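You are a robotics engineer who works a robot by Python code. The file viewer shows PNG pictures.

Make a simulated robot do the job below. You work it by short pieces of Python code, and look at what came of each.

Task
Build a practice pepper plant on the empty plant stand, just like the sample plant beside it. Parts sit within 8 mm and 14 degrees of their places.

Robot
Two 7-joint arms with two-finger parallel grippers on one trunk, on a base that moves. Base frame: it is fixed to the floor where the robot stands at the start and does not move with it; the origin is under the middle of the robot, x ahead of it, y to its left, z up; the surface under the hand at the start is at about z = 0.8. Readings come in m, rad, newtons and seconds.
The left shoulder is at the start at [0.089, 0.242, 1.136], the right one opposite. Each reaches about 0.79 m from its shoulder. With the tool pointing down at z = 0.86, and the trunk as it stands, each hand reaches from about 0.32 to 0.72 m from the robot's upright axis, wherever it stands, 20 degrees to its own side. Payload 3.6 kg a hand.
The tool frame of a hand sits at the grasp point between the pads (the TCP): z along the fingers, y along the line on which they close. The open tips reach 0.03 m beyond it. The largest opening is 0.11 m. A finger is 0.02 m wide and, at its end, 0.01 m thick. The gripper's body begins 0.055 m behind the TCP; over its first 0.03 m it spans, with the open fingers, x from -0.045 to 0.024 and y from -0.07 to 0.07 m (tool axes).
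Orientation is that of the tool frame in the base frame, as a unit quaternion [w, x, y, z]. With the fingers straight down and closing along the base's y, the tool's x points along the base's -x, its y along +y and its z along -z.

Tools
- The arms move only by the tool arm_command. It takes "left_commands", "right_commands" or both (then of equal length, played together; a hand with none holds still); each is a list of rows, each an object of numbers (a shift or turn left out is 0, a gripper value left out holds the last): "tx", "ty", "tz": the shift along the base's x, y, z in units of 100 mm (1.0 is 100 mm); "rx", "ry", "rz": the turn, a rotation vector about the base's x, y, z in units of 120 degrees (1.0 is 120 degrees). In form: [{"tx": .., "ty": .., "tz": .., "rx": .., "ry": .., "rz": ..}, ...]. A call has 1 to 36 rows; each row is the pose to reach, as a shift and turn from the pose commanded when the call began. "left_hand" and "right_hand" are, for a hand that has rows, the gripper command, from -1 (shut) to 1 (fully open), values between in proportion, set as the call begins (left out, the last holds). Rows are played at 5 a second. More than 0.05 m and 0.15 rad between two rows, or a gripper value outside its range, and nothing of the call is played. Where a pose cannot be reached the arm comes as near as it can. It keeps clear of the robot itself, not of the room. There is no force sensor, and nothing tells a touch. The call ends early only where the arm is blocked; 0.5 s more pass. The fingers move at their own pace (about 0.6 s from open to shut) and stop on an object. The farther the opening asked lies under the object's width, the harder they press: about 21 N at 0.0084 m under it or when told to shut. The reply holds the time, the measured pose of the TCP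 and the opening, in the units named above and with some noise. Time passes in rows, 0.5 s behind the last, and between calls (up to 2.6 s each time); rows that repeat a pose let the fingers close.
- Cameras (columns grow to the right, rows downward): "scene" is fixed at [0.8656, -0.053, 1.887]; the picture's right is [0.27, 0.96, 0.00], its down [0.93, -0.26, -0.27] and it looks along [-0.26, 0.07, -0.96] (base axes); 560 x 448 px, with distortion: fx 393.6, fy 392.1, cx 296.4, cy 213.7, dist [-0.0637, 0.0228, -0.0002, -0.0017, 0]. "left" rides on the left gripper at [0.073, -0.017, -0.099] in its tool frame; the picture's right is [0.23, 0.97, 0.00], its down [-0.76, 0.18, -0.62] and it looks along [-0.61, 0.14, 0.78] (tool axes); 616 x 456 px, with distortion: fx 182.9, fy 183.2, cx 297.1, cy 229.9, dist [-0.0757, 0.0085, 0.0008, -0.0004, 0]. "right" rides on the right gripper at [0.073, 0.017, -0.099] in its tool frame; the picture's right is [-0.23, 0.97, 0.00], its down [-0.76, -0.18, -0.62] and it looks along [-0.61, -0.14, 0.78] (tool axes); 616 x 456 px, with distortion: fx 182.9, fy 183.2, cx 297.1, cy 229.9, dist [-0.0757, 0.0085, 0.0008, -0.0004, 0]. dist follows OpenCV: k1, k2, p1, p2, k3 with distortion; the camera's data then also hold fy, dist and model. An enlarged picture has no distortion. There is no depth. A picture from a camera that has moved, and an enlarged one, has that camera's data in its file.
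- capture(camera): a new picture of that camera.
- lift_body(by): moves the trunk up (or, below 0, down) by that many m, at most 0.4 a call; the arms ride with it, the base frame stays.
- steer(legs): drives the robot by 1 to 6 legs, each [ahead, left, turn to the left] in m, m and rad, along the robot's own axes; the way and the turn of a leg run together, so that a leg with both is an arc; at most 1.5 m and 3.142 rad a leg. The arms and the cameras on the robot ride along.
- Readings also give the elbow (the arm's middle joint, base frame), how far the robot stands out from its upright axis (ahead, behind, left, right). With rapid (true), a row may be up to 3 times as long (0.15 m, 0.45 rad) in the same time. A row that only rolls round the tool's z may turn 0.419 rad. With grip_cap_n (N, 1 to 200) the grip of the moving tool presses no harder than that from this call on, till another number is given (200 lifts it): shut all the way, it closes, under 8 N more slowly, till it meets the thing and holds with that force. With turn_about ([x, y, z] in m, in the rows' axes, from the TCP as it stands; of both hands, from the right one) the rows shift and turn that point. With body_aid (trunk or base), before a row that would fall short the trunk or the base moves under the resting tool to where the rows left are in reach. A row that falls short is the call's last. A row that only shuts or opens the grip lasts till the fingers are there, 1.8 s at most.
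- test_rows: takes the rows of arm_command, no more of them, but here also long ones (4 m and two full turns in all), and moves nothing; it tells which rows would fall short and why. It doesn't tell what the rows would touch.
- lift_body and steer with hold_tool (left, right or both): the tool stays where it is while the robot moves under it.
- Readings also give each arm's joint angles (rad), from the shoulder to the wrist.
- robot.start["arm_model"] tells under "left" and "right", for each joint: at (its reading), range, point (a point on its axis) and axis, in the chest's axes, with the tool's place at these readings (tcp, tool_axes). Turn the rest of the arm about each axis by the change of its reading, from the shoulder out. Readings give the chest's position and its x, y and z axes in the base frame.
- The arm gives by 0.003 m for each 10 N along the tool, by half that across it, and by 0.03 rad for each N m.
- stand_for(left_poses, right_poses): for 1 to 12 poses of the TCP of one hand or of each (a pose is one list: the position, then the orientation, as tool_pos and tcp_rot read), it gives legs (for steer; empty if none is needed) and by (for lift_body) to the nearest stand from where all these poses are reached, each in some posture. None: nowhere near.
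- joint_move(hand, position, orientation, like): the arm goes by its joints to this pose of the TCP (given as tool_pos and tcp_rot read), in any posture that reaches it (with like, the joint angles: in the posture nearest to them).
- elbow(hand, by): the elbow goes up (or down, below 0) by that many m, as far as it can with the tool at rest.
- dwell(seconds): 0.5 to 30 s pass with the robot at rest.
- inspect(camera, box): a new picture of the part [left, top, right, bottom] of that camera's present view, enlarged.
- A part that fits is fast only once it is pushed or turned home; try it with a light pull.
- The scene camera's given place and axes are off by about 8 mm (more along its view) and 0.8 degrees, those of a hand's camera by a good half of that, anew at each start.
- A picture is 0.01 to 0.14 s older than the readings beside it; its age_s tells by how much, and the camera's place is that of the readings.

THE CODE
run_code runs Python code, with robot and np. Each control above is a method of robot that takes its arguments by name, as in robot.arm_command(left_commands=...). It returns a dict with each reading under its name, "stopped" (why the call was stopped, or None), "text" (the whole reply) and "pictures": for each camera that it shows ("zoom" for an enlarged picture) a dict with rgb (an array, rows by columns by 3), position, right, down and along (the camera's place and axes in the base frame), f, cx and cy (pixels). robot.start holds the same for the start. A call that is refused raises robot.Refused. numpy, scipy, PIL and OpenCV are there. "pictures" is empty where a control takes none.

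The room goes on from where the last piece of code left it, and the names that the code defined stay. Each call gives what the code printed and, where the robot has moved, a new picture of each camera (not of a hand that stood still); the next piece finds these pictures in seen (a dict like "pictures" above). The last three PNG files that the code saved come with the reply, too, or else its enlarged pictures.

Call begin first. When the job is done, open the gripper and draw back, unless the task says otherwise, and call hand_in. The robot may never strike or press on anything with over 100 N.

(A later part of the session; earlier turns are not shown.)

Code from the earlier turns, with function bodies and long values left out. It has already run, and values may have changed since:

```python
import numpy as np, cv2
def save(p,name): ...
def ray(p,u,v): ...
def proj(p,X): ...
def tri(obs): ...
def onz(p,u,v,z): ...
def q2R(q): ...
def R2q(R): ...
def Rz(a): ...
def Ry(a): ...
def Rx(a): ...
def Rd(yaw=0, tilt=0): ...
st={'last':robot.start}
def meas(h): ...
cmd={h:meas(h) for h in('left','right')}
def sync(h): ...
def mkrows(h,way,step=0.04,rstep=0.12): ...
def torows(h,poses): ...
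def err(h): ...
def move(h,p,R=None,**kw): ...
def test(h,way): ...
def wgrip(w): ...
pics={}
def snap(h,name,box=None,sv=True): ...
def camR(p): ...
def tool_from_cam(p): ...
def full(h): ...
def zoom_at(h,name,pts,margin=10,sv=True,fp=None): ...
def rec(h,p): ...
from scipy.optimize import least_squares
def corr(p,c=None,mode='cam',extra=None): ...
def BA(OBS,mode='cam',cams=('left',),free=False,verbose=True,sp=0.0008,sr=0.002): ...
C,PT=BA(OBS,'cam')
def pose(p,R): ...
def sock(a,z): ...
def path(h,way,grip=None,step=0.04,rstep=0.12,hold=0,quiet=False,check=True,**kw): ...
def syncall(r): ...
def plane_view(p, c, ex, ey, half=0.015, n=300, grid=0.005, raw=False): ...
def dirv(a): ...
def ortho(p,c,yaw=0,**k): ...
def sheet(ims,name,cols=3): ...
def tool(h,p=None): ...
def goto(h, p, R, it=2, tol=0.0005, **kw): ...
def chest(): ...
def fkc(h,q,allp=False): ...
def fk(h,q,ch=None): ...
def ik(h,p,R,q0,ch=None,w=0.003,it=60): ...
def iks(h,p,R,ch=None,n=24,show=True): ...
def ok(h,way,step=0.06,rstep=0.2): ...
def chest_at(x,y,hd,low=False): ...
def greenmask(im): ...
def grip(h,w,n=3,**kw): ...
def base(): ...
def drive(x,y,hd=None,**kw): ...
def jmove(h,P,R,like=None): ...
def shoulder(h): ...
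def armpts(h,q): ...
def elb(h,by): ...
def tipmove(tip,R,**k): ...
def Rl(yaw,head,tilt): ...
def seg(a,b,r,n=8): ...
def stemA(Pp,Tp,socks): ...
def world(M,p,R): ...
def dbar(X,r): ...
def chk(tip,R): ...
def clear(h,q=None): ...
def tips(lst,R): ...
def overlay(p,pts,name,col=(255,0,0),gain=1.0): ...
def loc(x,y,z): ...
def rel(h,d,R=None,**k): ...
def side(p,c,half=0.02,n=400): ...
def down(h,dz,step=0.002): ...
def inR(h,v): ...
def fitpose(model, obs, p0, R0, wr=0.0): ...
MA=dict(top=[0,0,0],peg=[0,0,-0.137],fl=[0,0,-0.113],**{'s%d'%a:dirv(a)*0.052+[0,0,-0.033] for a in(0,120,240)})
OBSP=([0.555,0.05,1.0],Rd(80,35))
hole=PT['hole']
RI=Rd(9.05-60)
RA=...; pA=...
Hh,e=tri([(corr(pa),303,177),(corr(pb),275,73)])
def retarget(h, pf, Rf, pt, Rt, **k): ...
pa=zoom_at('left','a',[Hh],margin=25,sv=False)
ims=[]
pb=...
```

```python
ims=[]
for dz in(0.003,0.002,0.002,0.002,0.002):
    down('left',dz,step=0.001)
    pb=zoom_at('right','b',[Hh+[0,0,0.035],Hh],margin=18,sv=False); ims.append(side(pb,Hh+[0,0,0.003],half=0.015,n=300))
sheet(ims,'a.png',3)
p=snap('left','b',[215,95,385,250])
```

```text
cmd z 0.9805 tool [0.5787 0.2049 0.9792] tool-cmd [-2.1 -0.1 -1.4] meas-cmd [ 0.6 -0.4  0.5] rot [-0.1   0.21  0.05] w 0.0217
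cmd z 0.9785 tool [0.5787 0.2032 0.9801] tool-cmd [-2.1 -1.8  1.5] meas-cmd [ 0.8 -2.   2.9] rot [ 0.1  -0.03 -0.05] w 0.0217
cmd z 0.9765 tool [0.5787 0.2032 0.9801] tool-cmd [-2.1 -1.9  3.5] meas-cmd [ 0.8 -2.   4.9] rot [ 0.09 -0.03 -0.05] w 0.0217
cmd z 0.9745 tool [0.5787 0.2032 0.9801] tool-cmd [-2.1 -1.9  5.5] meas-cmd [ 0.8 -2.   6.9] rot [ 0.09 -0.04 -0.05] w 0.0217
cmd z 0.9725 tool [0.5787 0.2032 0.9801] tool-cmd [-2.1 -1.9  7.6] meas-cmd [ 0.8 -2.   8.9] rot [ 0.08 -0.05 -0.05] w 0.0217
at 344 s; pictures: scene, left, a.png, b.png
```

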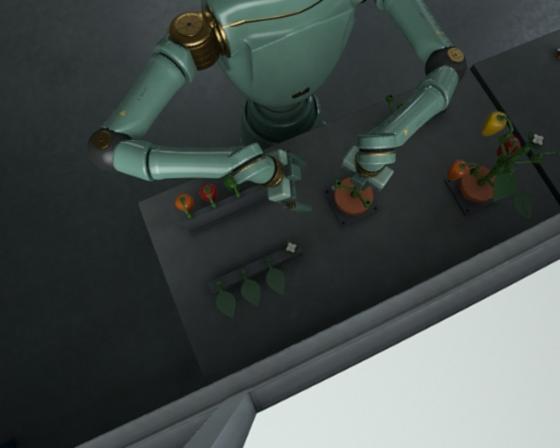

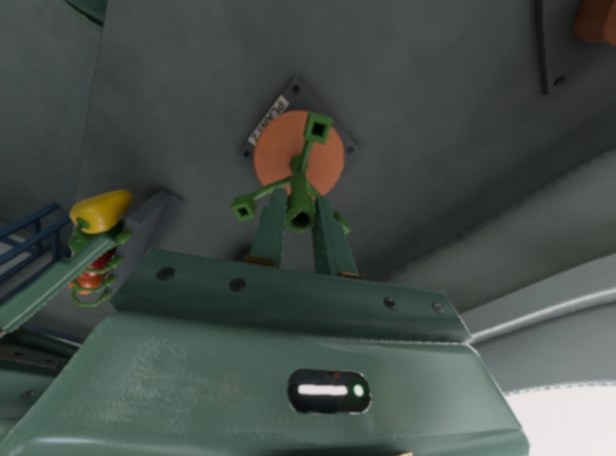

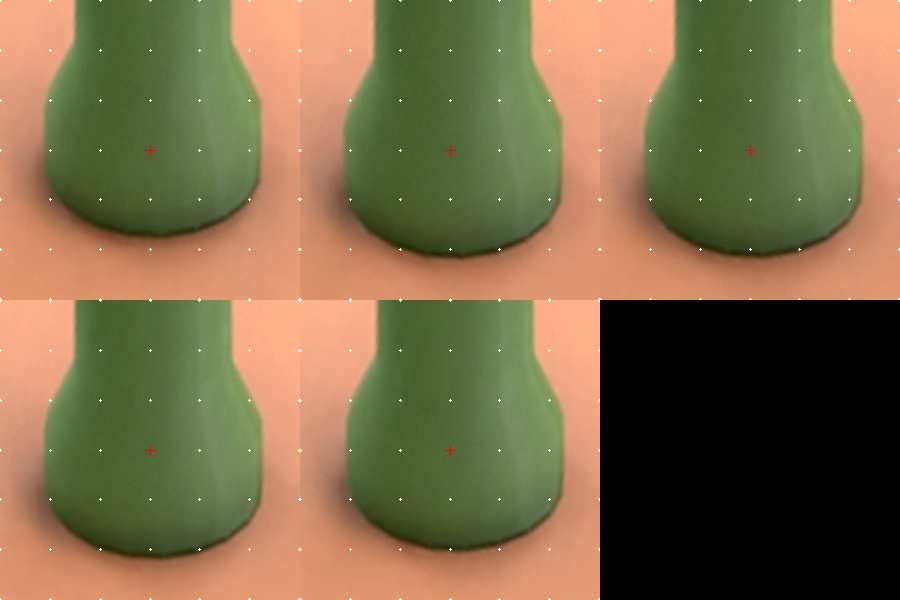

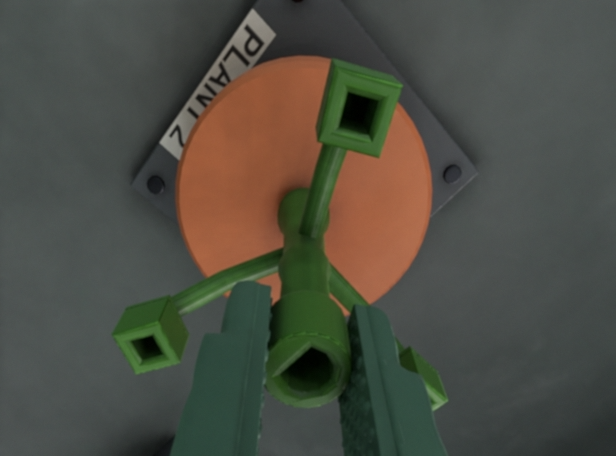

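```python
ims=[]
for dz in(-0.006,-0.001,-0.001):
    down('left',dz,step=0.002)
    pb=zoom_at('right','b',[Hh+[0,0,0.035],Hh],margin=18,sv=False); ims.append(side(pb,Hh+[0,0,0.003],half=0.015,n=300))
sheet(ims,'a.png',3)
```

```text
cmd z 0.9785 tool [0.5787 0.2031 0.9801] tool-cmd [-2.1 -1.9  1.6] meas-cmd [ 0.8 -2.1  2.9] rot [ 0.07 -0.03 -0.05] w 0.0217
cmd z 0.9795 tool [0.5787 0.2031 0.9801] tool-cmd [-2.1 -1.9  0.6] meas-cmd [ 0.8 -2.   1.9] rot [ 0.06 -0.03 -0.05] w 0.0217
cmd z 0.9805 tool [0.5788 0.2031 0.9801] tool-cmd [-2.  -1.9 -0.5] meas-cmd [ 0.8 -2.1  0.9] rot [ 0.06 -0.02 -0.05] w 0.0217
at 345 s; pictures: scene, a.png
```

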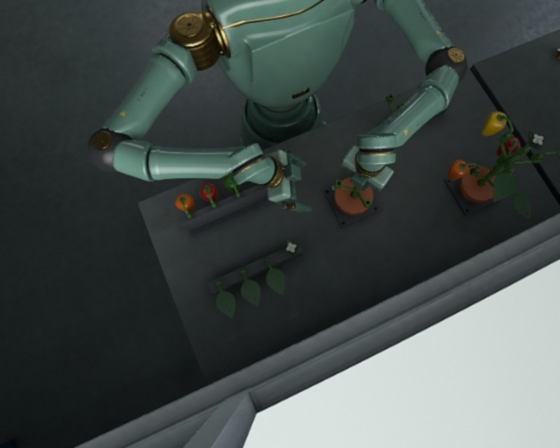

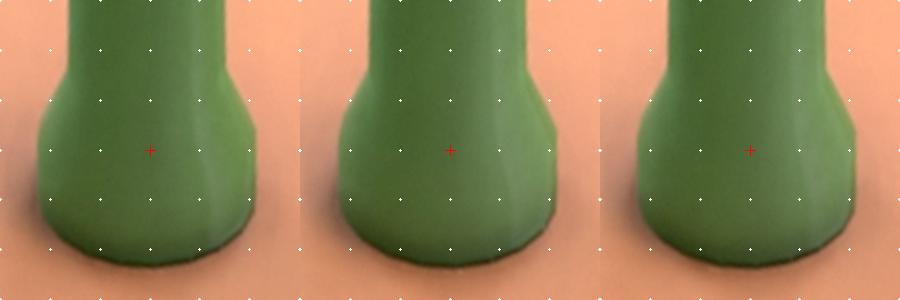

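```python
down('left',-0.0012); down('left',0.003)
grip('left',0.028); grip('left',0.05)
rel('left',[0,0,0.07],step=0.01)
PSR=[Hh+[0,0,0.116],Hh]+[Hh+dirv(a)*0.06+[0,0,0.083] for a in(9,129,249)]
pa=zoom_at('left','N0',PSR,margin=8)
pb=zoom_at('right','N1',PSR,margin=8)
```

```text
cmd z 0.9817 tool [0.5788 0.2031 0.9801] tool-cmd [-2.  -1.9 -1.7] meas-cmd [ 0.8 -2.1 -0.3] rot [ 0.06 -0.02 -0.05] w 0.0217
cmd z 0.9787 tool [0.5787 0.2032 0.9801] tool-cmd [-2.1 -1.8  1.4] meas-cmd [ 0.8 -2.   2.6] rot [ 0.06 -0.03 -0.05] w 0.0217
width 0.0286
width 0.0505
left pos [0.5806, 0.2049, 1.0488] err [-0.2 -0.1  0.1] [-0.04 -0.09  0.19] w 0.0505 q [1.838, 0.098, -1.407, 1.342, 2.403, -2.203, 0.942]
at 350 s; pictures: scene, left, N0.png, N1.png
```

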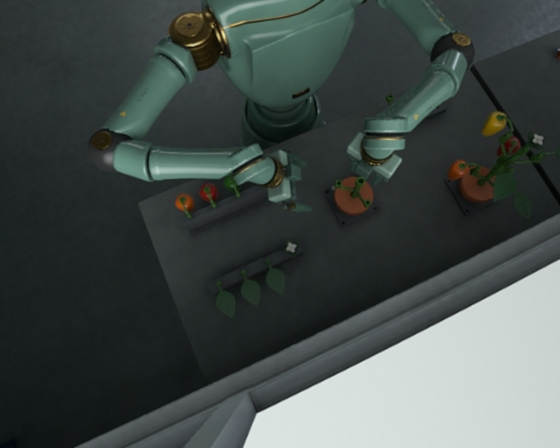

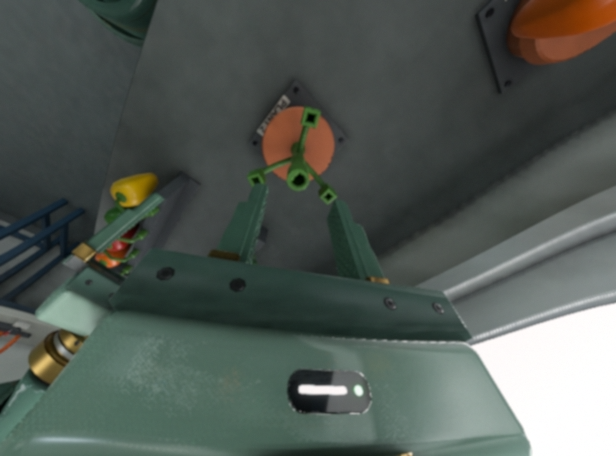

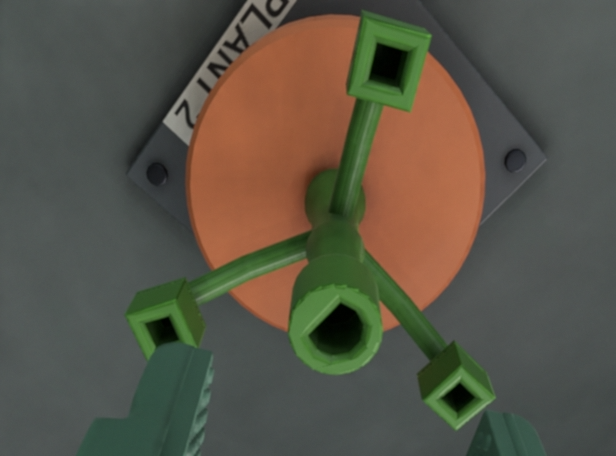

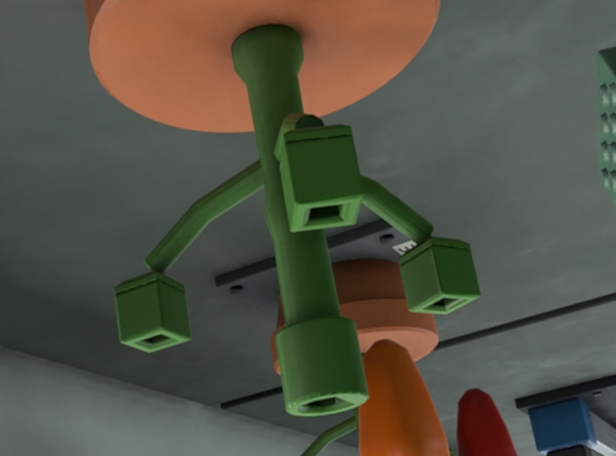

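```python
n0,n1=pics['N0'],pics['N1']
pA,RA=fitpose(MA,[(n0,'s120',387,65),(n0,'s240',162,331),(n0,'s0',457,399),(n0,'top',335,329),(n1,'s240',325,213),(n1,'s120',446,303),(n1,'s0',155,341),(n1,'top',326,403)],Hh+[0,0,0.116],Rz(9),wr=500)
SK={a:pA+dirv(a+0.05)*0.052+[0,0,-0.033] for a in(9,129,249)}; print(SK)
path('left',[([0.55,0.25,1.12],Rd(-50)),([0.47,0.31,1.10],Rd(-35,30))],grip=1)
wr=[([0.57,0.02,1.08],Rd(100,10)),([0.57,-0.08,1.07],Rd(140)),([0.56,-0.15,1.04],Rd(189))]
test('right',wr); print(st['last']['right_joint angles'])
```

```text
p [0.5783 0.2034 0.9774] yaw 8.6 axis [-6.e-04 -0.e+00  1.e+00] res [ 1.3  1.4 -0.   3.1  2.6  0.6  0.9  2.8  2.8 -1.8  0.9 -1.   1.6 -2.1
  2.9 -0.2]
{9: array([0.62965479, 0.21156126, 0.9443998 ]), 129: array([0.5455422 , 0.24376487, 0.9443998 ]), 249: array([0.55970936, 0.15481943, 0.9443998 ])}
left pos [0.4681, 0.3107, 1.1005] err [-1.9  0.7  0.5] [-0.31 -0.04  0.1 ] w 0.1096 q [1.747, 0.805, -1.122, 2.297, 2.1, -1.81, 1.262]
every row is in reach
[1.784, 1.087, -1.597, 2.168, 1.983, -1.131, 0.161]
at 352 s; pictures: scene, left
```

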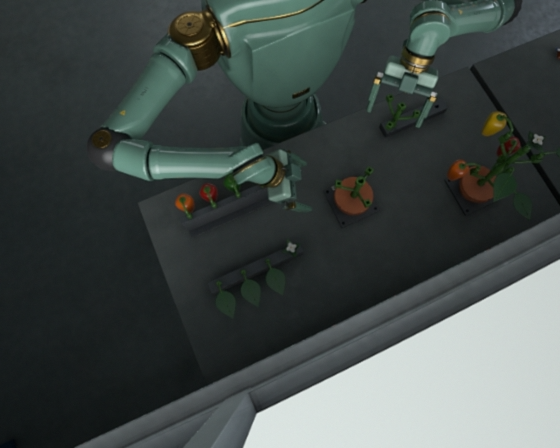

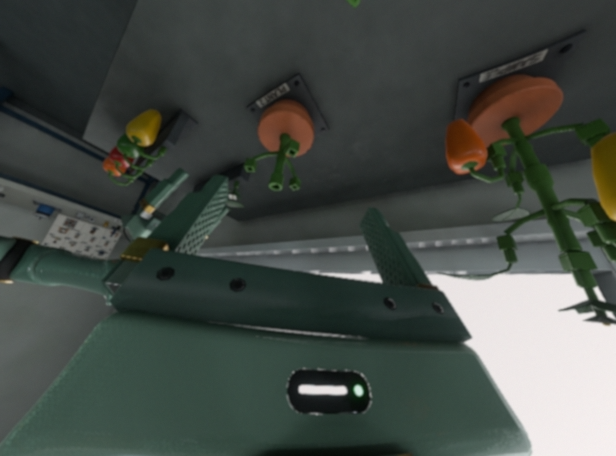

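```python
path('right',wr[:2],rstep=0.1)
PEP=[[0.53,-0.25,0.885],[0.495,-0.03,0.885],[0.47,-0.26,0.96],[0.44,-0.03,0.96]]
p=zoom_at('right','P0',PEP,margin=10)
move('right',[0.56,-0.19,1.02],Rd(189),rstep=0.1)
p=zoom_at('right','P1',[[0.53,-0.26,0.885],[0.51,-0.15,0.885],[0.47,-0.26,0.96],[0.46,-0.16,0.96]],margin=14)
iks('right',SK[249]+[0,0,0.04],Rd(249),n=10);print(); iks('right',SK[129]+[0,0,0.04],Rd(129),n=10);
```

```text
right pos [0.5697, -0.0812, 1.0686] err [-0.3 -1.2 -1.4] [-0.08 -0.22  0.01] w 0.1098 q [2.049, 1.075, -1.581, 1.981, 2.559, -2.171, -0.562]
right pos [0.5609, -0.1899, 1.0215] err [0.9 0.1 1.5] [-0.1  -0.24 -0.05] w 0.1098 q [1.758, 1.391, -1.382, 2.021, 2.414, -2.173, -1.705]
  q [ 1.75  0.39 -1.5   1.72  2.25 -2.01 -2.15] margin 0.61 elbow [ 0.52 -0.13  1.15]
  q [ 1.98  0.37 -1.79  1.71 -1.88  1.69 -0.22] margin 0.77 elbow [ 0.51 -0.13  1.22]

  q [ 1.8   0.11 -1.56  1.47  2.25 -1.94 -0.06] margin 0.51 elbow [ 0.51 -0.04  1.17]
  q [ 1.95  0.1  -1.76  1.47 -1.88  1.72  1.9 ] margin 0.5 elbow [ 0.51 -0.04  1.21]
at 358 s; pictures: scene, right, P0.png, P1.png
```

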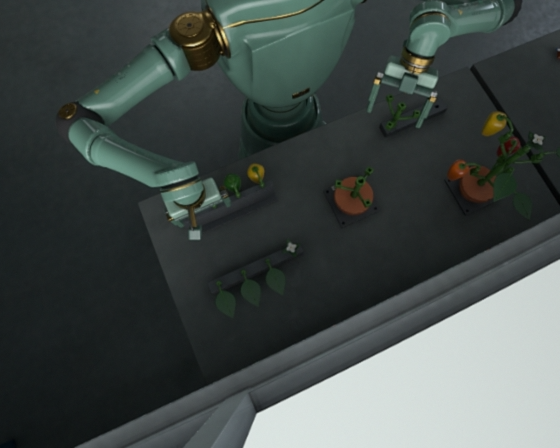

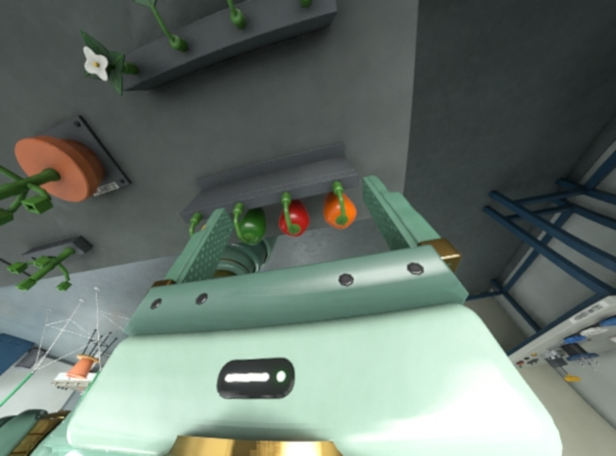

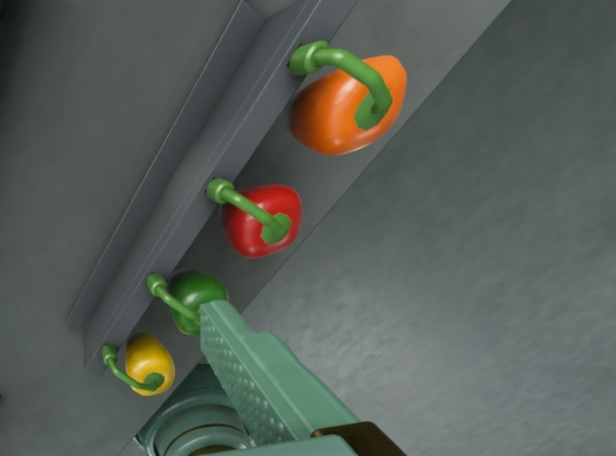

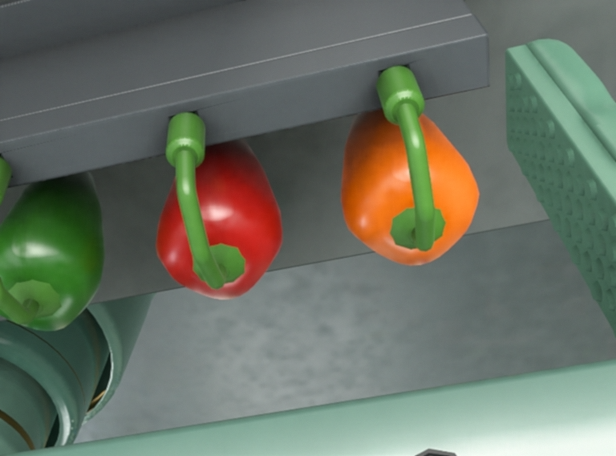

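```python
p0_,p1_=corr(pics['P0']),corr(pics['P1'])
for n,a,b_ in[('otop',(316,55),(404,105)),('obot',(301,60),(396,80)),('rtop',(223,192),(185,152)),('ocal',(370,110),(417,228)),('rcal',(275,228),(218,263))]:
    PT[n],e=tri([(p0_,*a),(p1_,*b_)]); print(n,PT[n],e)
print('yellow',onz(p0_,110,353,PT['otop'][2]))
move('right',[0.56,-0.19,1.02],Rd(189),quiet=True)
ex=dirv(9)
v=pics['V2b']
sheet([plane_view(pics['P0'],PT['otop']-0.02*ex,ex,[0,0,1],half=0.05,n=450,grid=0.01), plane_view(pics['V2b'],[0.644-0.074,0.566-0.012,1.075],ex,[0,0,1],half=0.05,n=450,grid=0.01)],'a.png',2)
```

```text
otop [ 0.5285 -0.2418  0.9116] [np.float64(1.3), np.float64(1.3)]
obot [ 0.5273 -0.2431  0.8918] [np.float64(1.0), np.float64(1.0)]
rtop [ 0.5154 -0.1737  0.907 ] [np.float64(1.8), np.float64(1.8)]
ocal [ 0.4827 -0.2488  0.9111] [np.float64(1.9), np.float64(1.9)]
rcal [ 0.4716 -0.1808  0.9099] [np.float64(1.5), np.float64(1.5)]
yellow [ 0.5004 -0.0403  0.9116]
at 358 s; pictures: scene, a.png
```

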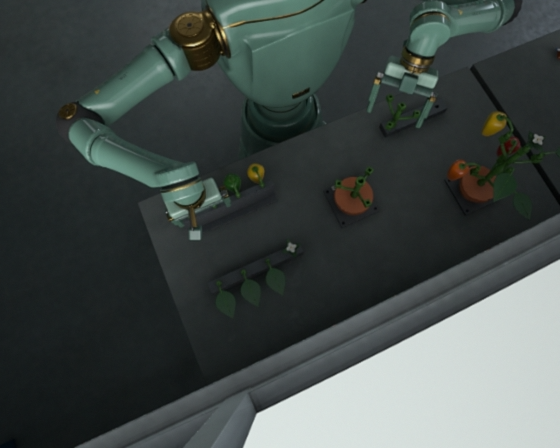

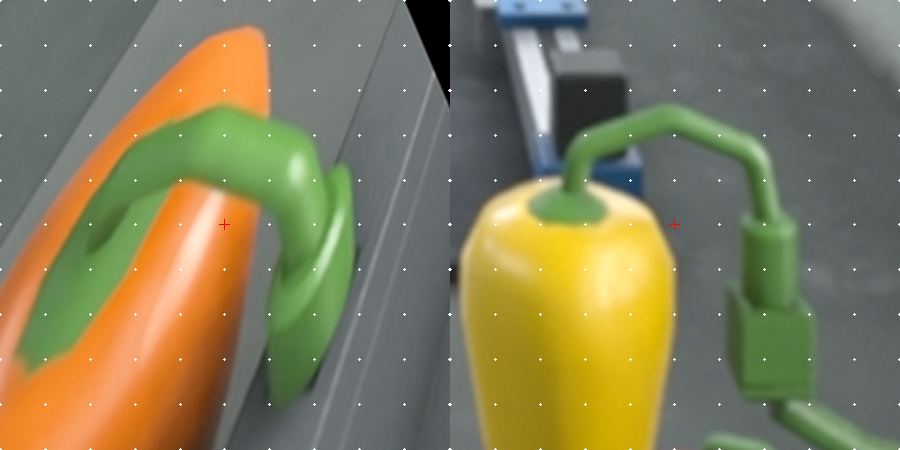

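```python
RP_=Rd(189.05)
oc=np.array([0.5275,-0.2428,0.9085])
move('right',[oc[0],oc[1],1.0],RP_,grip=wgrip(0.04),step=0.02)
move('right',[oc[0],oc[1],0.955],RP_,step=0.008)
def toolview(h,z,half=0.025,n=450,name=None,margin=50):
    f=full(h); tp,tR=tool_from_cam(f); c=tp+tR[:,2]*(z-tp[2])/tR[2,2]
    p=zoom_at(h,name or 'tv',[c],margin=margin,sv=False,fp=f)
    print('tool',tp.round(4))
    return plane_view(p,c,-tR[:,0],tR[:,1],half=half,n=n),p
im,p=toolview('right',oc[2],name='P2'); save(p,'b.png')
sheet([im],'a.png',1)
```

```text
right pos [0.5278, -0.2458, 0.9983] err [ 0.3 -3.  -1.7] [-0.11 -0.01 -0.1 ] w 0.04 q [1.689, 1.597, -1.384, 2.084, 2.335, -2.072, -1.909]
right pos [0.5292, -0.2439, 0.9538] err [ 1.7 -1.1 -1.2] [-0.11 -0.01 -0.1 ] w 0.04 q [1.602, 1.602, -1.452, 2.089, 2.159, -1.874, -2.016]
tool [ 0.5291 -0.2434  0.9538]
at 361 s; pictures: scene, right, b.png, a.png
```

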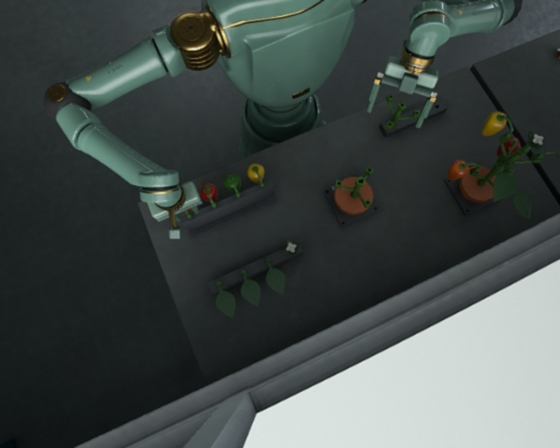

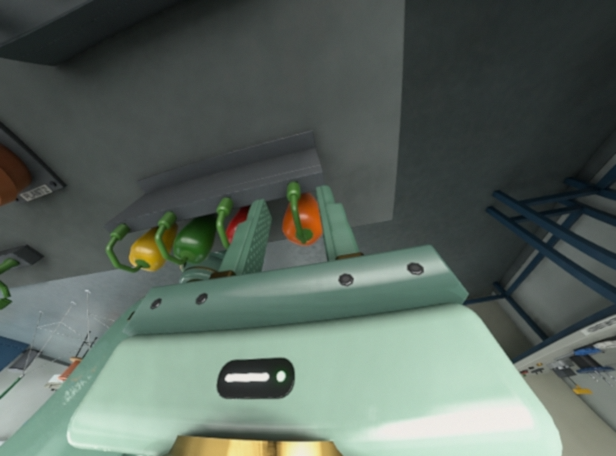

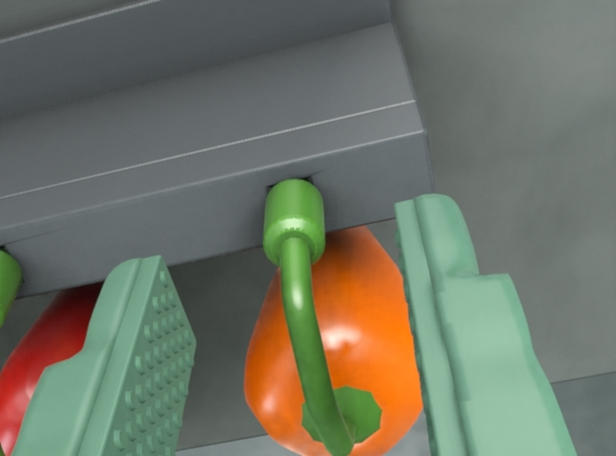

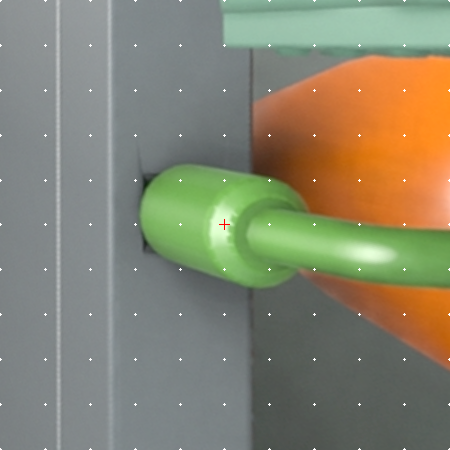

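```python
p2_=corr(pics['P2'])
print(tri([(p0_,316,55),(p1_,404,105),(p2_,295,245)]),tri([(p1_,404,105),(p2_,295,245)]),tri([(p0_,316,55),(p2_,295,245)]))
print(tri([(p0_,301,60),(p1_,396,80),(p2_,293,203)]))
tp,tR=tool_from_cam(pics['P2'])
X=onz(p2_,295,245,0.909); print(X)
rel('right',[X[0]-tp[0],X[1]-tp[1],0],quiet=True)
rel('right',[0,0,0.9235-tp[2]],step=0.005)
grip('right',0.024)
im,p=toolview('right',0.909,name='P3'); save(p,'b.png')
sheet([im],'a.png',1)
pl=zoom_at('left','c',[X,X+[0,0,0.03]],margin=20)
```

```text
(array([ 0.5269, -0.2429,  0.9094]), [np.float64(2.1), np.float64(0.6), np.float64(1.5)]) (array([ 0.5256, -0.2434,  0.9089]), [np.float64(0.4), np.float64(0.4)]) (array([ 0.5269, -0.2428,  0.9088]), [np.float64(1.8), np.float64(1.8)])
(array([ 0.5273, -0.2428,  0.8929]), [np.float64(1.3), np.float64(0.8), np.float64(0.7)])
[ 0.5251 -0.2435  0.909 ]
right pos [0.5236, -0.2441, 0.923] err [ 0.1 -1.2 -1.7] [-0.11 -0.01 -0.1 ] w 0.04 q [1.545, 1.609, -1.499, 2.1, 2.049, -1.749, -2.068]
width 0.0242
tool [ 0.5237 -0.2437  0.9249]
at 364 s; pictures: scene, right, b.png, a.png, c.png
```

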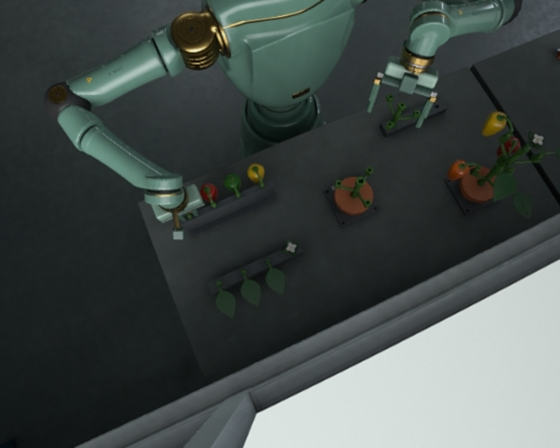

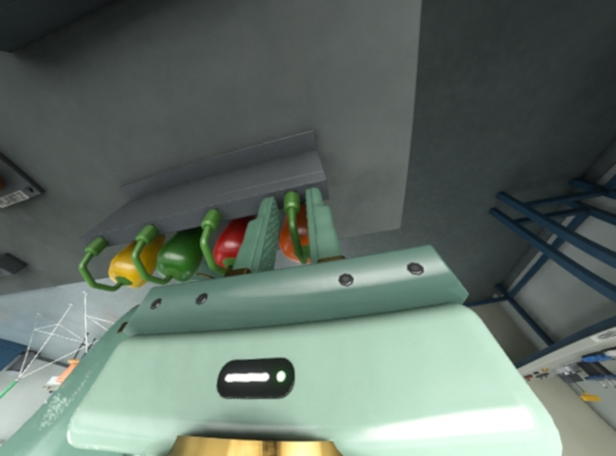

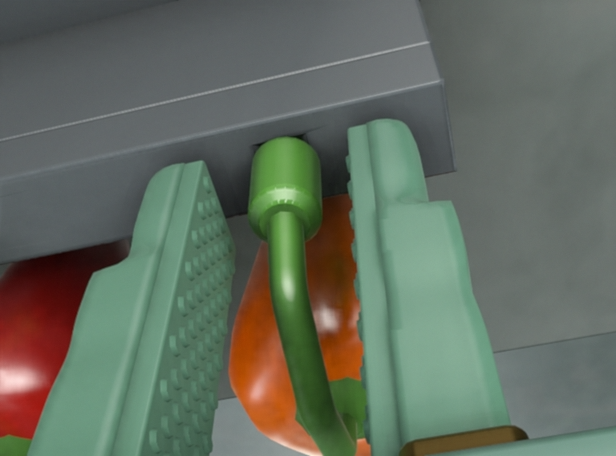

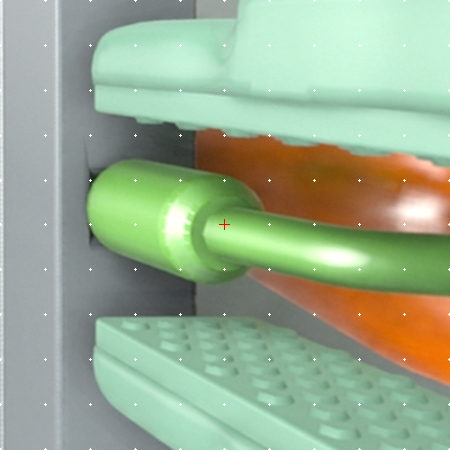

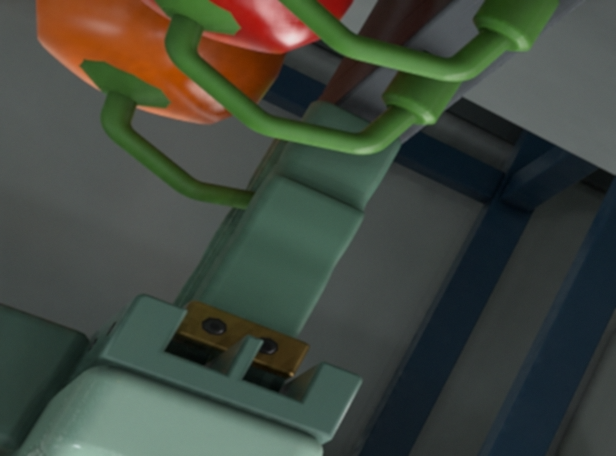

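```python
rel('right',0.0025*dirv(9)+[0,0,-0.001],quiet=True)
grip('right',0.016); grip('right',None,n=4)
im0,p=toolview('right',0.909,name='P4'); gO=tool_from_cam(p)
for dz in(-0.004,-0.008,-0.02): down('right',dz,step=0.003)
p=snap('right','P5',[235,150,350,270])
f=tool_from_cam(p); im1=plane_view(p,f[0]+f[1][:,2]*(gO[0][2]-0.909),-f[1][:,0],f[1][:,1],half=0.025,n=450)
sheet([im0,im1],'a.png',2)
```

```text
width 0.0159
width 0.011
tool [ 0.5269 -0.2427  0.9236]
cmd z 0.9277 tool [ 0.5278 -0.2447  0.9266] tool-cmd [ 1.8 -2.2 -1.1] meas-cmd [ 0.2 -0.5 -1.3] rot [-0.09 -0.1  -0.03] w 0.011
cmd z 0.9357 tool [ 0.5261 -0.2424  0.9351] tool-cmd [ 0.2  0.1 -0.6] meas-cmd [-0.3 -0.4 -1.5] rot [-0.06 -0.05 -0.13] w 0.011
cmd z 0.9557 tool [ 0.5268 -0.2428  0.9547] tool-cmd [ 0.9 -0.3 -1. ] meas-cmd [ 1.1 -0.5 -1.1] rot [-0.02 -0.06 -0.17] w 0.011
at 370 s; pictures: scene, right, P5.png, a.png
```

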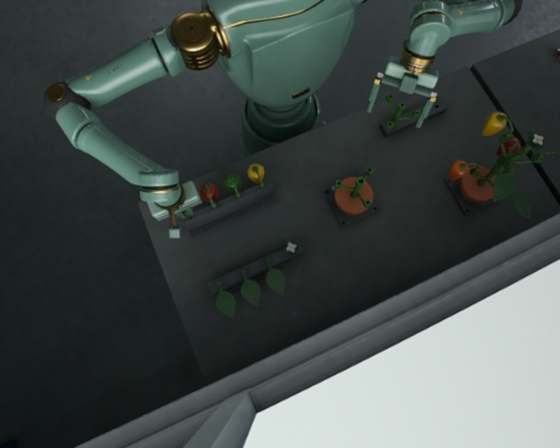

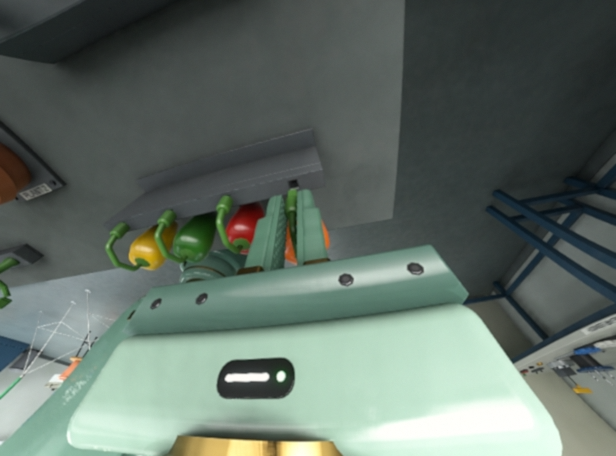

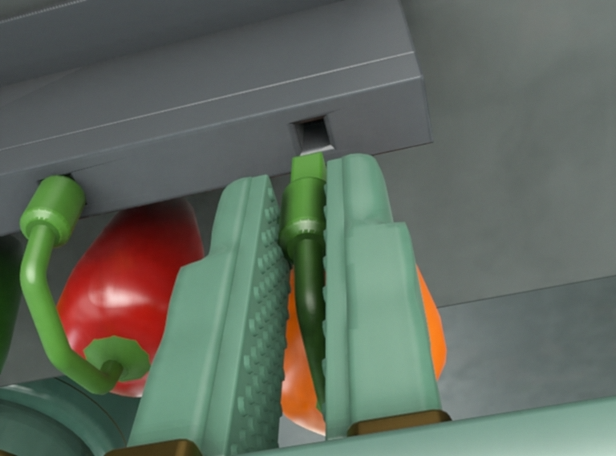

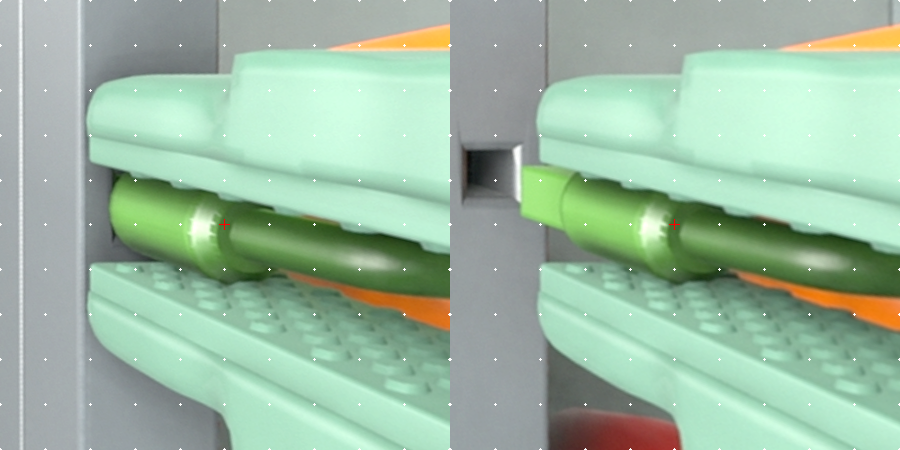

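```python
def carry(way,**k): return path('right',way,step=0.03,rstep=0.1,**k)
S_=SK[249]
carry([([0.527,-0.243,1.07],RP_),([0.55,0.0,1.07],Rd(220)),([S_[0],S_[1],1.06],Rd(249.05))])
move('right',[S_[0],S_[1],1.008],Rd(249.05),step=0.01)
pa=zoom_at('right','a',[S_,S_+[0,0,0.045]],margin=30)
pb=zoom_at('left','b',[S_-[0,0,0.02],S_+[0,0,0.06]],margin=15)
```

```text
right pos [0.5609, 0.1536, 1.058] err [ 1.2 -1.2 -2. ] [ 0.03  0.16 -0.24] w 0.011 q [1.765, 0.351, -1.278, 1.669, 2.508, -2.372, -1.929]
right pos [0.5608, 0.1553, 1.0085] err [1.1 0.5 0.5] [ 0.19 -0.28  0.17] w 0.011 q [1.611, 0.351, -1.246, 1.716, 2.356, -2.365, -1.937]
at 376 s; pictures: scene, right, a.png, b.png
```

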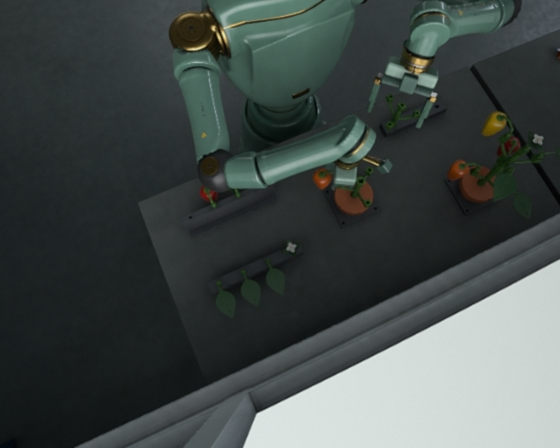

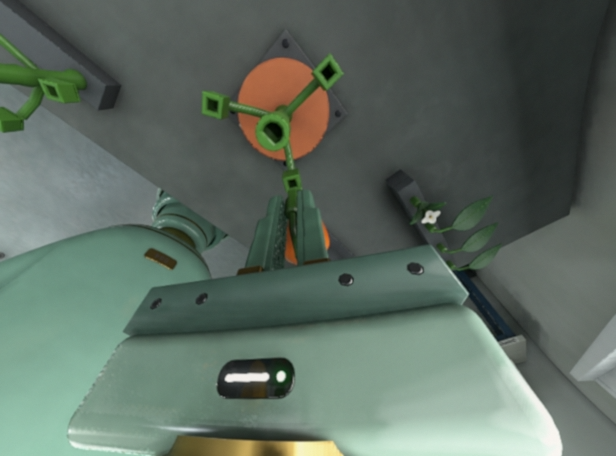

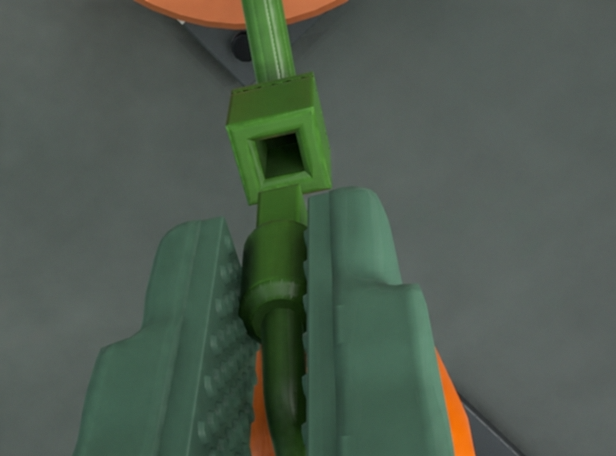

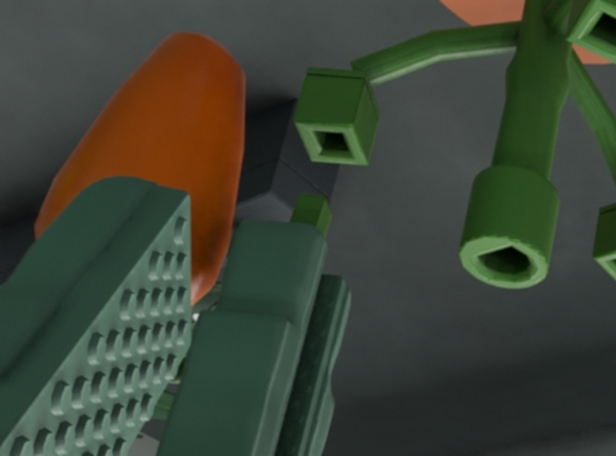

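```python
def sq(hw): return dict(c=[0,0,0],im=[-hw,-hw,0],ip=[-hw,hw,0],om=[hw,-hw,0],op=[hw,hw,0]) # x: outward along the branch
def fitflat(model,obs,p0,yaw0,fix=False):
    def res(x): return np.concatenate([proj(corr(q),np.array(p0)+x[:3]+Rz(yaw0+x[3])@np.array(model[n]))-[u,v] for q,n,u,v in obs]+[[x[3]*(100 if fix else 0.01)]])
    s=least_squares(res,np.zeros(4),x_scale=[.001]*3+[1]); p=np.array(p0)+s.x[:3]
    print('p',p.round(4),'yaw %.1f'%(yaw0+s.x[3]),'res',s.fun[:-1].round(1)); return p,yaw0+s.x[3]
ps,ys=fitflat(sq(0.0077),[(pa,'im',226,124),(pa,'ip',320,106),(pa,'op',332,189),(pa,'om',248,204),(pb,'om',294,123),(pb,'im',352,125),(pb,'ip',368,165),(pb,'op',312,162)],S_,249)
pp,yp=fitflat(sq(0.0035),[(pa,'im',259,191),(pa,'ip',300,185),(pb,'om',299,195),(pb,'im',323,196),(pb,'ip',331,214)],S_+[0,0,0.017],249)
tp,tR=tool_from_cam(pa); print('peg in tool',(tR.T@(pp-tp)).round(4))
rel('right',ps+[0,0,0.004]-pp,step=0.004)
def look(h,c,yaw):
    o='left' if h=='right' else 'right'
    pa=zoom_at(h,'la',[c,c+[0,0,0.02]],margin=25,sv=False)
    pb=zoom_at(o,'lb',[c-[0,0,0.015],c+[0,0,0.03]],margin=15,sv=False)
    return [ortho(pa,c,yaw,half=0.015,n=360),side(pb,c+[0,0,0.005],half=0.015,n=360)]
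sheet(look('right',ps,249),'a.png',2)
```

```text
p [0.558  0.1555 0.944 ] yaw 247.2 res [ 3.5  0.8 -5.   1.9 -0.8 -1.5  1.9 -1.3  1.3 -1.2  1.1  1.9 -1.3  1.2
 -0.6 -0.8]
p [0.5585 0.1548 0.963 ] yaw 246.7 res [-0.4  1.   0.5 -0.5 -1.  -0.8  1.5  0.8  0.3 -0.3]
peg in tool [-0.0009 -0.0007  0.0451]
right pos [0.5604, 0.1549, 0.9911] err [ 1.1 -0.7 -1.9] [ 0.19 -0.28  0.17] w 0.011 q [1.569, 0.347, -1.243, 1.719, 2.309, -2.354, -1.951]
at 377 s; pictures: scene, right, a.png
```

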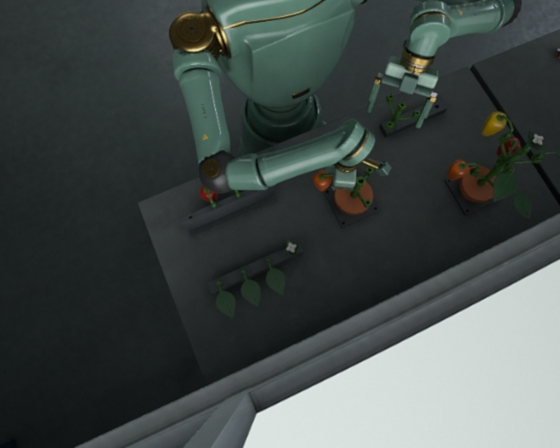

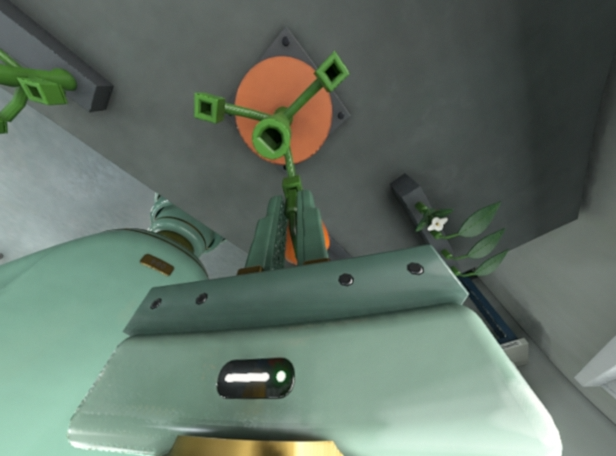

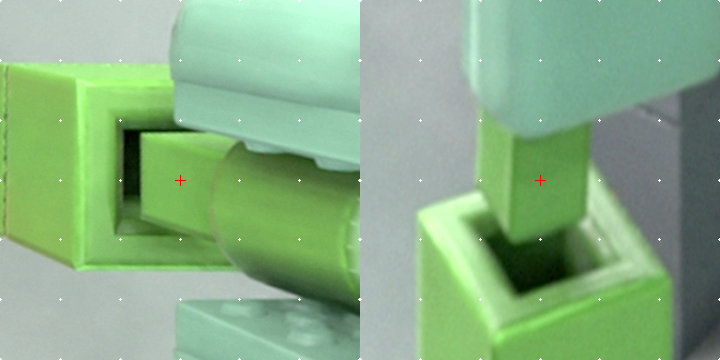

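```python
rel('right',0.0009*dirv(240),quiet=True)
ims=[]
for dz in(0.005,0.006,0.004):
    down('right',dz); ims+=look('right',ps,249)[1:]
sheet(ims,'a.png',3)
```

```text
cmd z 0.9880 tool [0.5604 0.1534 0.9883] tool-cmd [ 1.6 -1.4  0.3] meas-cmd [ 0.4 -1.4  0.3] rot [ 0.3  -0.33  0.03] w 0.011
cmd z 0.9820 tool [0.56   0.1555 0.9806] tool-cmd [ 1.2  0.7 -1.5] meas-cmd [ 0.5 -0.4 -1.4] rot [ 0.49 -0.15  0.01] w 0.011
cmd z 0.9780 tool [0.5596 0.1563 0.9776] tool-cmd [ 0.7  1.5 -0.4] meas-cmd [ 0.7  0.4 -1.4] rot [ 0.34 -0.29 -0.07] w 0.011
at 380 s; pictures: scene, right, a.png
```

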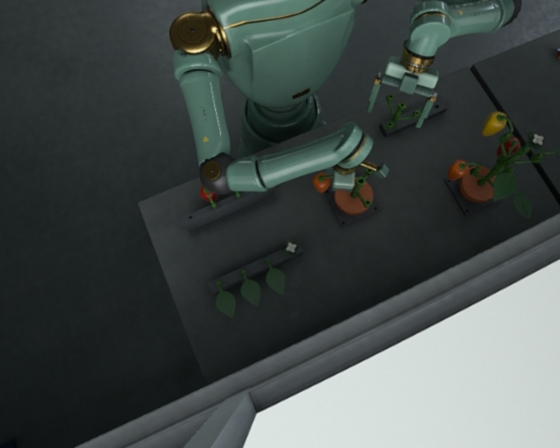

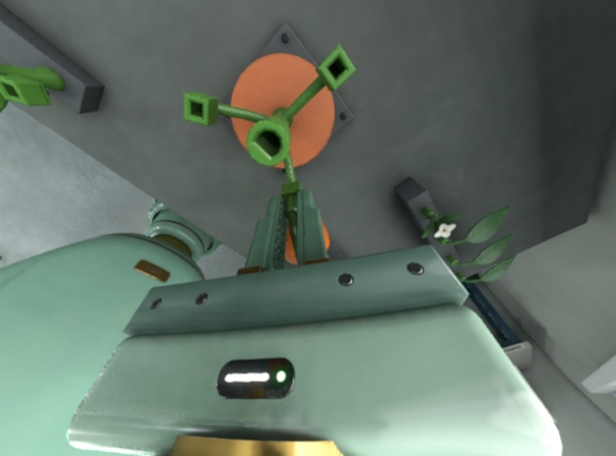

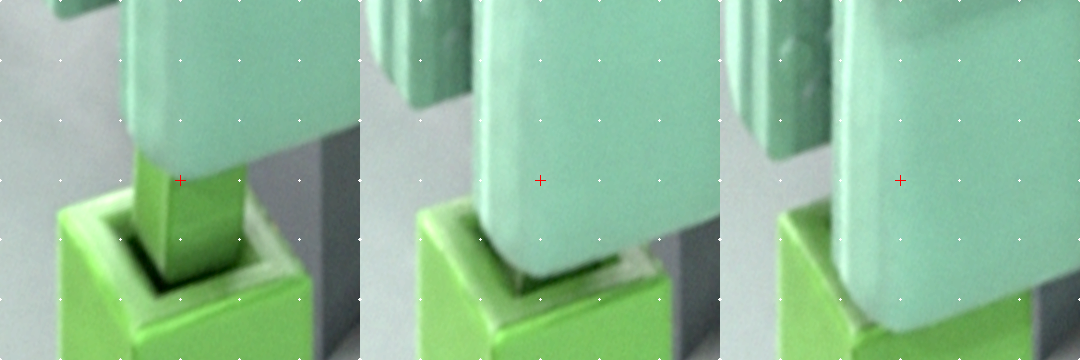

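```python
ims=[]
for dz in(0.002,0.002,0.002,0.002):
    down('right',dz,step=0.001)
ims+=look('right',ps,249)
for dz in(-0.004,-0.002,-0.001,-0.001):
    down('right',dz)
ims+=look('right',ps,249)
sheet(ims,'a.png',2)
```

```text
cmd z 0.9760 tool [0.5597 0.156  0.9764] tool-cmd [0.8 1.2 0.4] meas-cmd [0.3 2.2 1.4] rot [ 0.51 -0.33  0.06] w 0.011
cmd z 0.9740 tool [0.5598 0.1567 0.9755] tool-cmd [1.  1.9 1.5] meas-cmd [0.9 0.2 0.4] rot [ 0.39 -0.22  0.02] w 0.011
cmd z 0.9720 tool [0.5598 0.1566 0.9754] tool-cmd [1.  1.8 3.3] meas-cmd [0.8 0.1 2.3] rot [ 0.47 -0.32  0.04] w 0.011
cmd z 0.9700 tool [0.56   0.1559 0.9747] tool-cmd [1.2 1.1 4.6] meas-cmd [0.7 0.2 4.2] rot [ 0.42 -0.41  0.07] w 0.011
cmd z 0.9740 tool [0.56   0.156  0.9757] tool-cmd [1.2 1.2 1.7] meas-cmd [0.9 0.3 0.3] rot [ 0.27 -0.27  0.05] w 0.011
cmd z 0.9760 tool [0.5599 0.1561 0.9758] tool-cmd [ 1.1  1.3 -0.3] meas-cmd [ 0.7  0.3 -1.7] rot [ 0.26 -0.37  0.04] w 0.011
cmd z 0.9770 tool [0.5598 0.156  0.9759] tool-cmd [ 1.   1.2 -1.2] meas-cmd [ 0.7  0.3 -2.6] rot [ 0.33 -0.39  0.04] w 0.011
cmd z 0.9780 tool [0.5596 0.1552 0.9765] tool-cmd [ 0.7  0.4 -1.5] meas-cmd [ 0.7  0.3 -3.2] rot [ 0.28 -0.38  0.07] w 0.011
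at 385 s; pictures: scene, a.png
```

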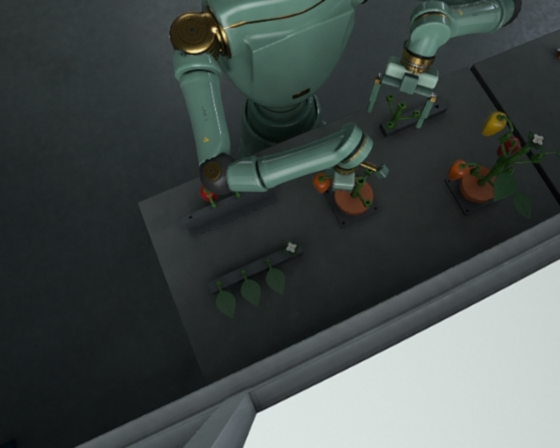

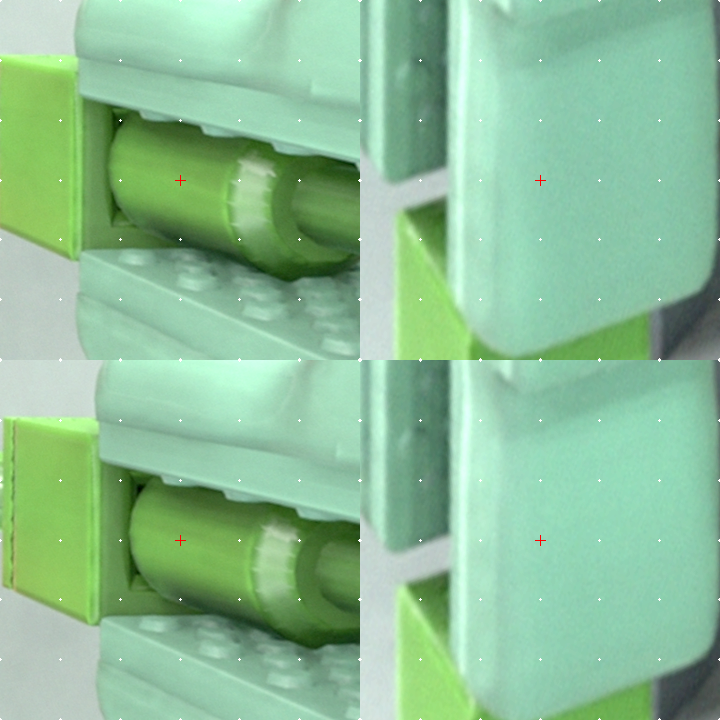

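```python
def release(h,up=0.06):
    grip(h,0.017,n=2); grip(h,0.034,n=2); rel(h,[0,0,up],step=0.01,quiet=True)
down('right',0.0025); release('right',0.08)
pb=zoom_at('left','c',[S_-[0,0,0.07],S_+[0,0,0.05],Hh],margin=25)
rc=np.array([0.5263,-0.2432,0.909])+dirv(99.05)*0.068
carry([([0.55,0.02,1.06],Rd(220)),([rc[0],rc[1],1.02],RP_)],grip=wgrip(0.04))
move('right',[rc[0],rc[1],0.955],RP_,step=0.008)
im,p=toolview('right',0.909,name='P2')
sheet([im],'a.png',1)
```

```text
cmd z 0.9755 tool [0.5594 0.1553 0.9766] tool-cmd [0.6 0.5 1.1] meas-cmd [ 0.5  0.3 -0.6] rot [ 0.31 -0.48  0.07] w 0.011
width 0.0171
width 0.0341
right pos [0.5165, -0.177, 1.0184] err [ 0.9 -1.  -1.6] [ 0.25 -0.21  0.01] w 0.0401 q [1.684, 1.47, -1.304, 2.206, 2.436, -2.154, -1.609]
right pos [0.5159, -0.1766, 0.9552] err [ 0.3 -0.6  0.2] [ 0.12 -0.11  0.01] w 0.0401 q [1.524, 1.48, -1.363, 2.224, 2.159, -1.906, -1.749]
tool [ 0.5165 -0.176   0.9558]
at 394 s; pictures: scene, right, c.png, a.png
```

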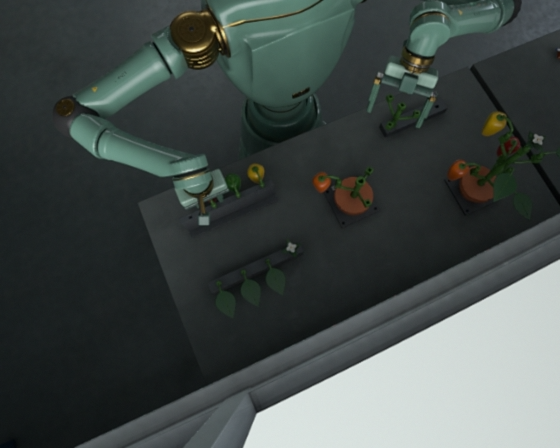

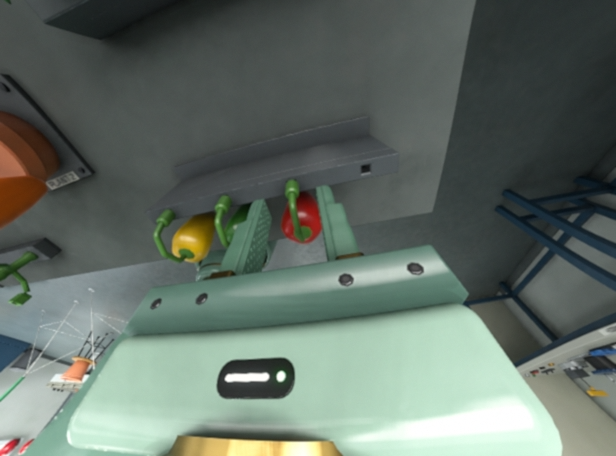

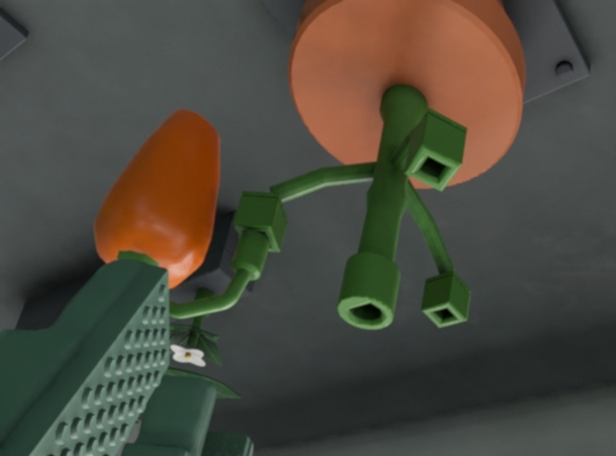

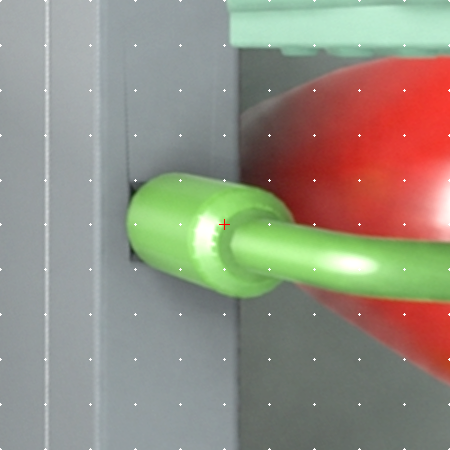

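```python
def relt(h,fw,y,dz=0,**k):
    R=cmd[h][1]; rel(h,-R[:,0]*fw+R[:,1]*y+[0,0,dz],**k)
relt('right',0.0005,-0.0018,quiet=True)
move('right',np.r_[cmd['right'][0][:2],0.9237],RP_,step=0.005)
grip('right',0.024)
im,p=toolview('right',0.909,name='P3')
sheet([im],'a.png',1)
```

```text
right pos [0.5145, -0.1745, 0.9227] err [-0.3 -0.2 -1. ] [ 0.12 -0.11  0.13] w 0.0401 q [1.445, 1.475, -1.398, 2.222, 2.028, -1.791, -1.798]
width 0.0239
tool [ 0.5157 -0.1747  0.9226]
at 398 s; pictures: scene, right, a.png
```

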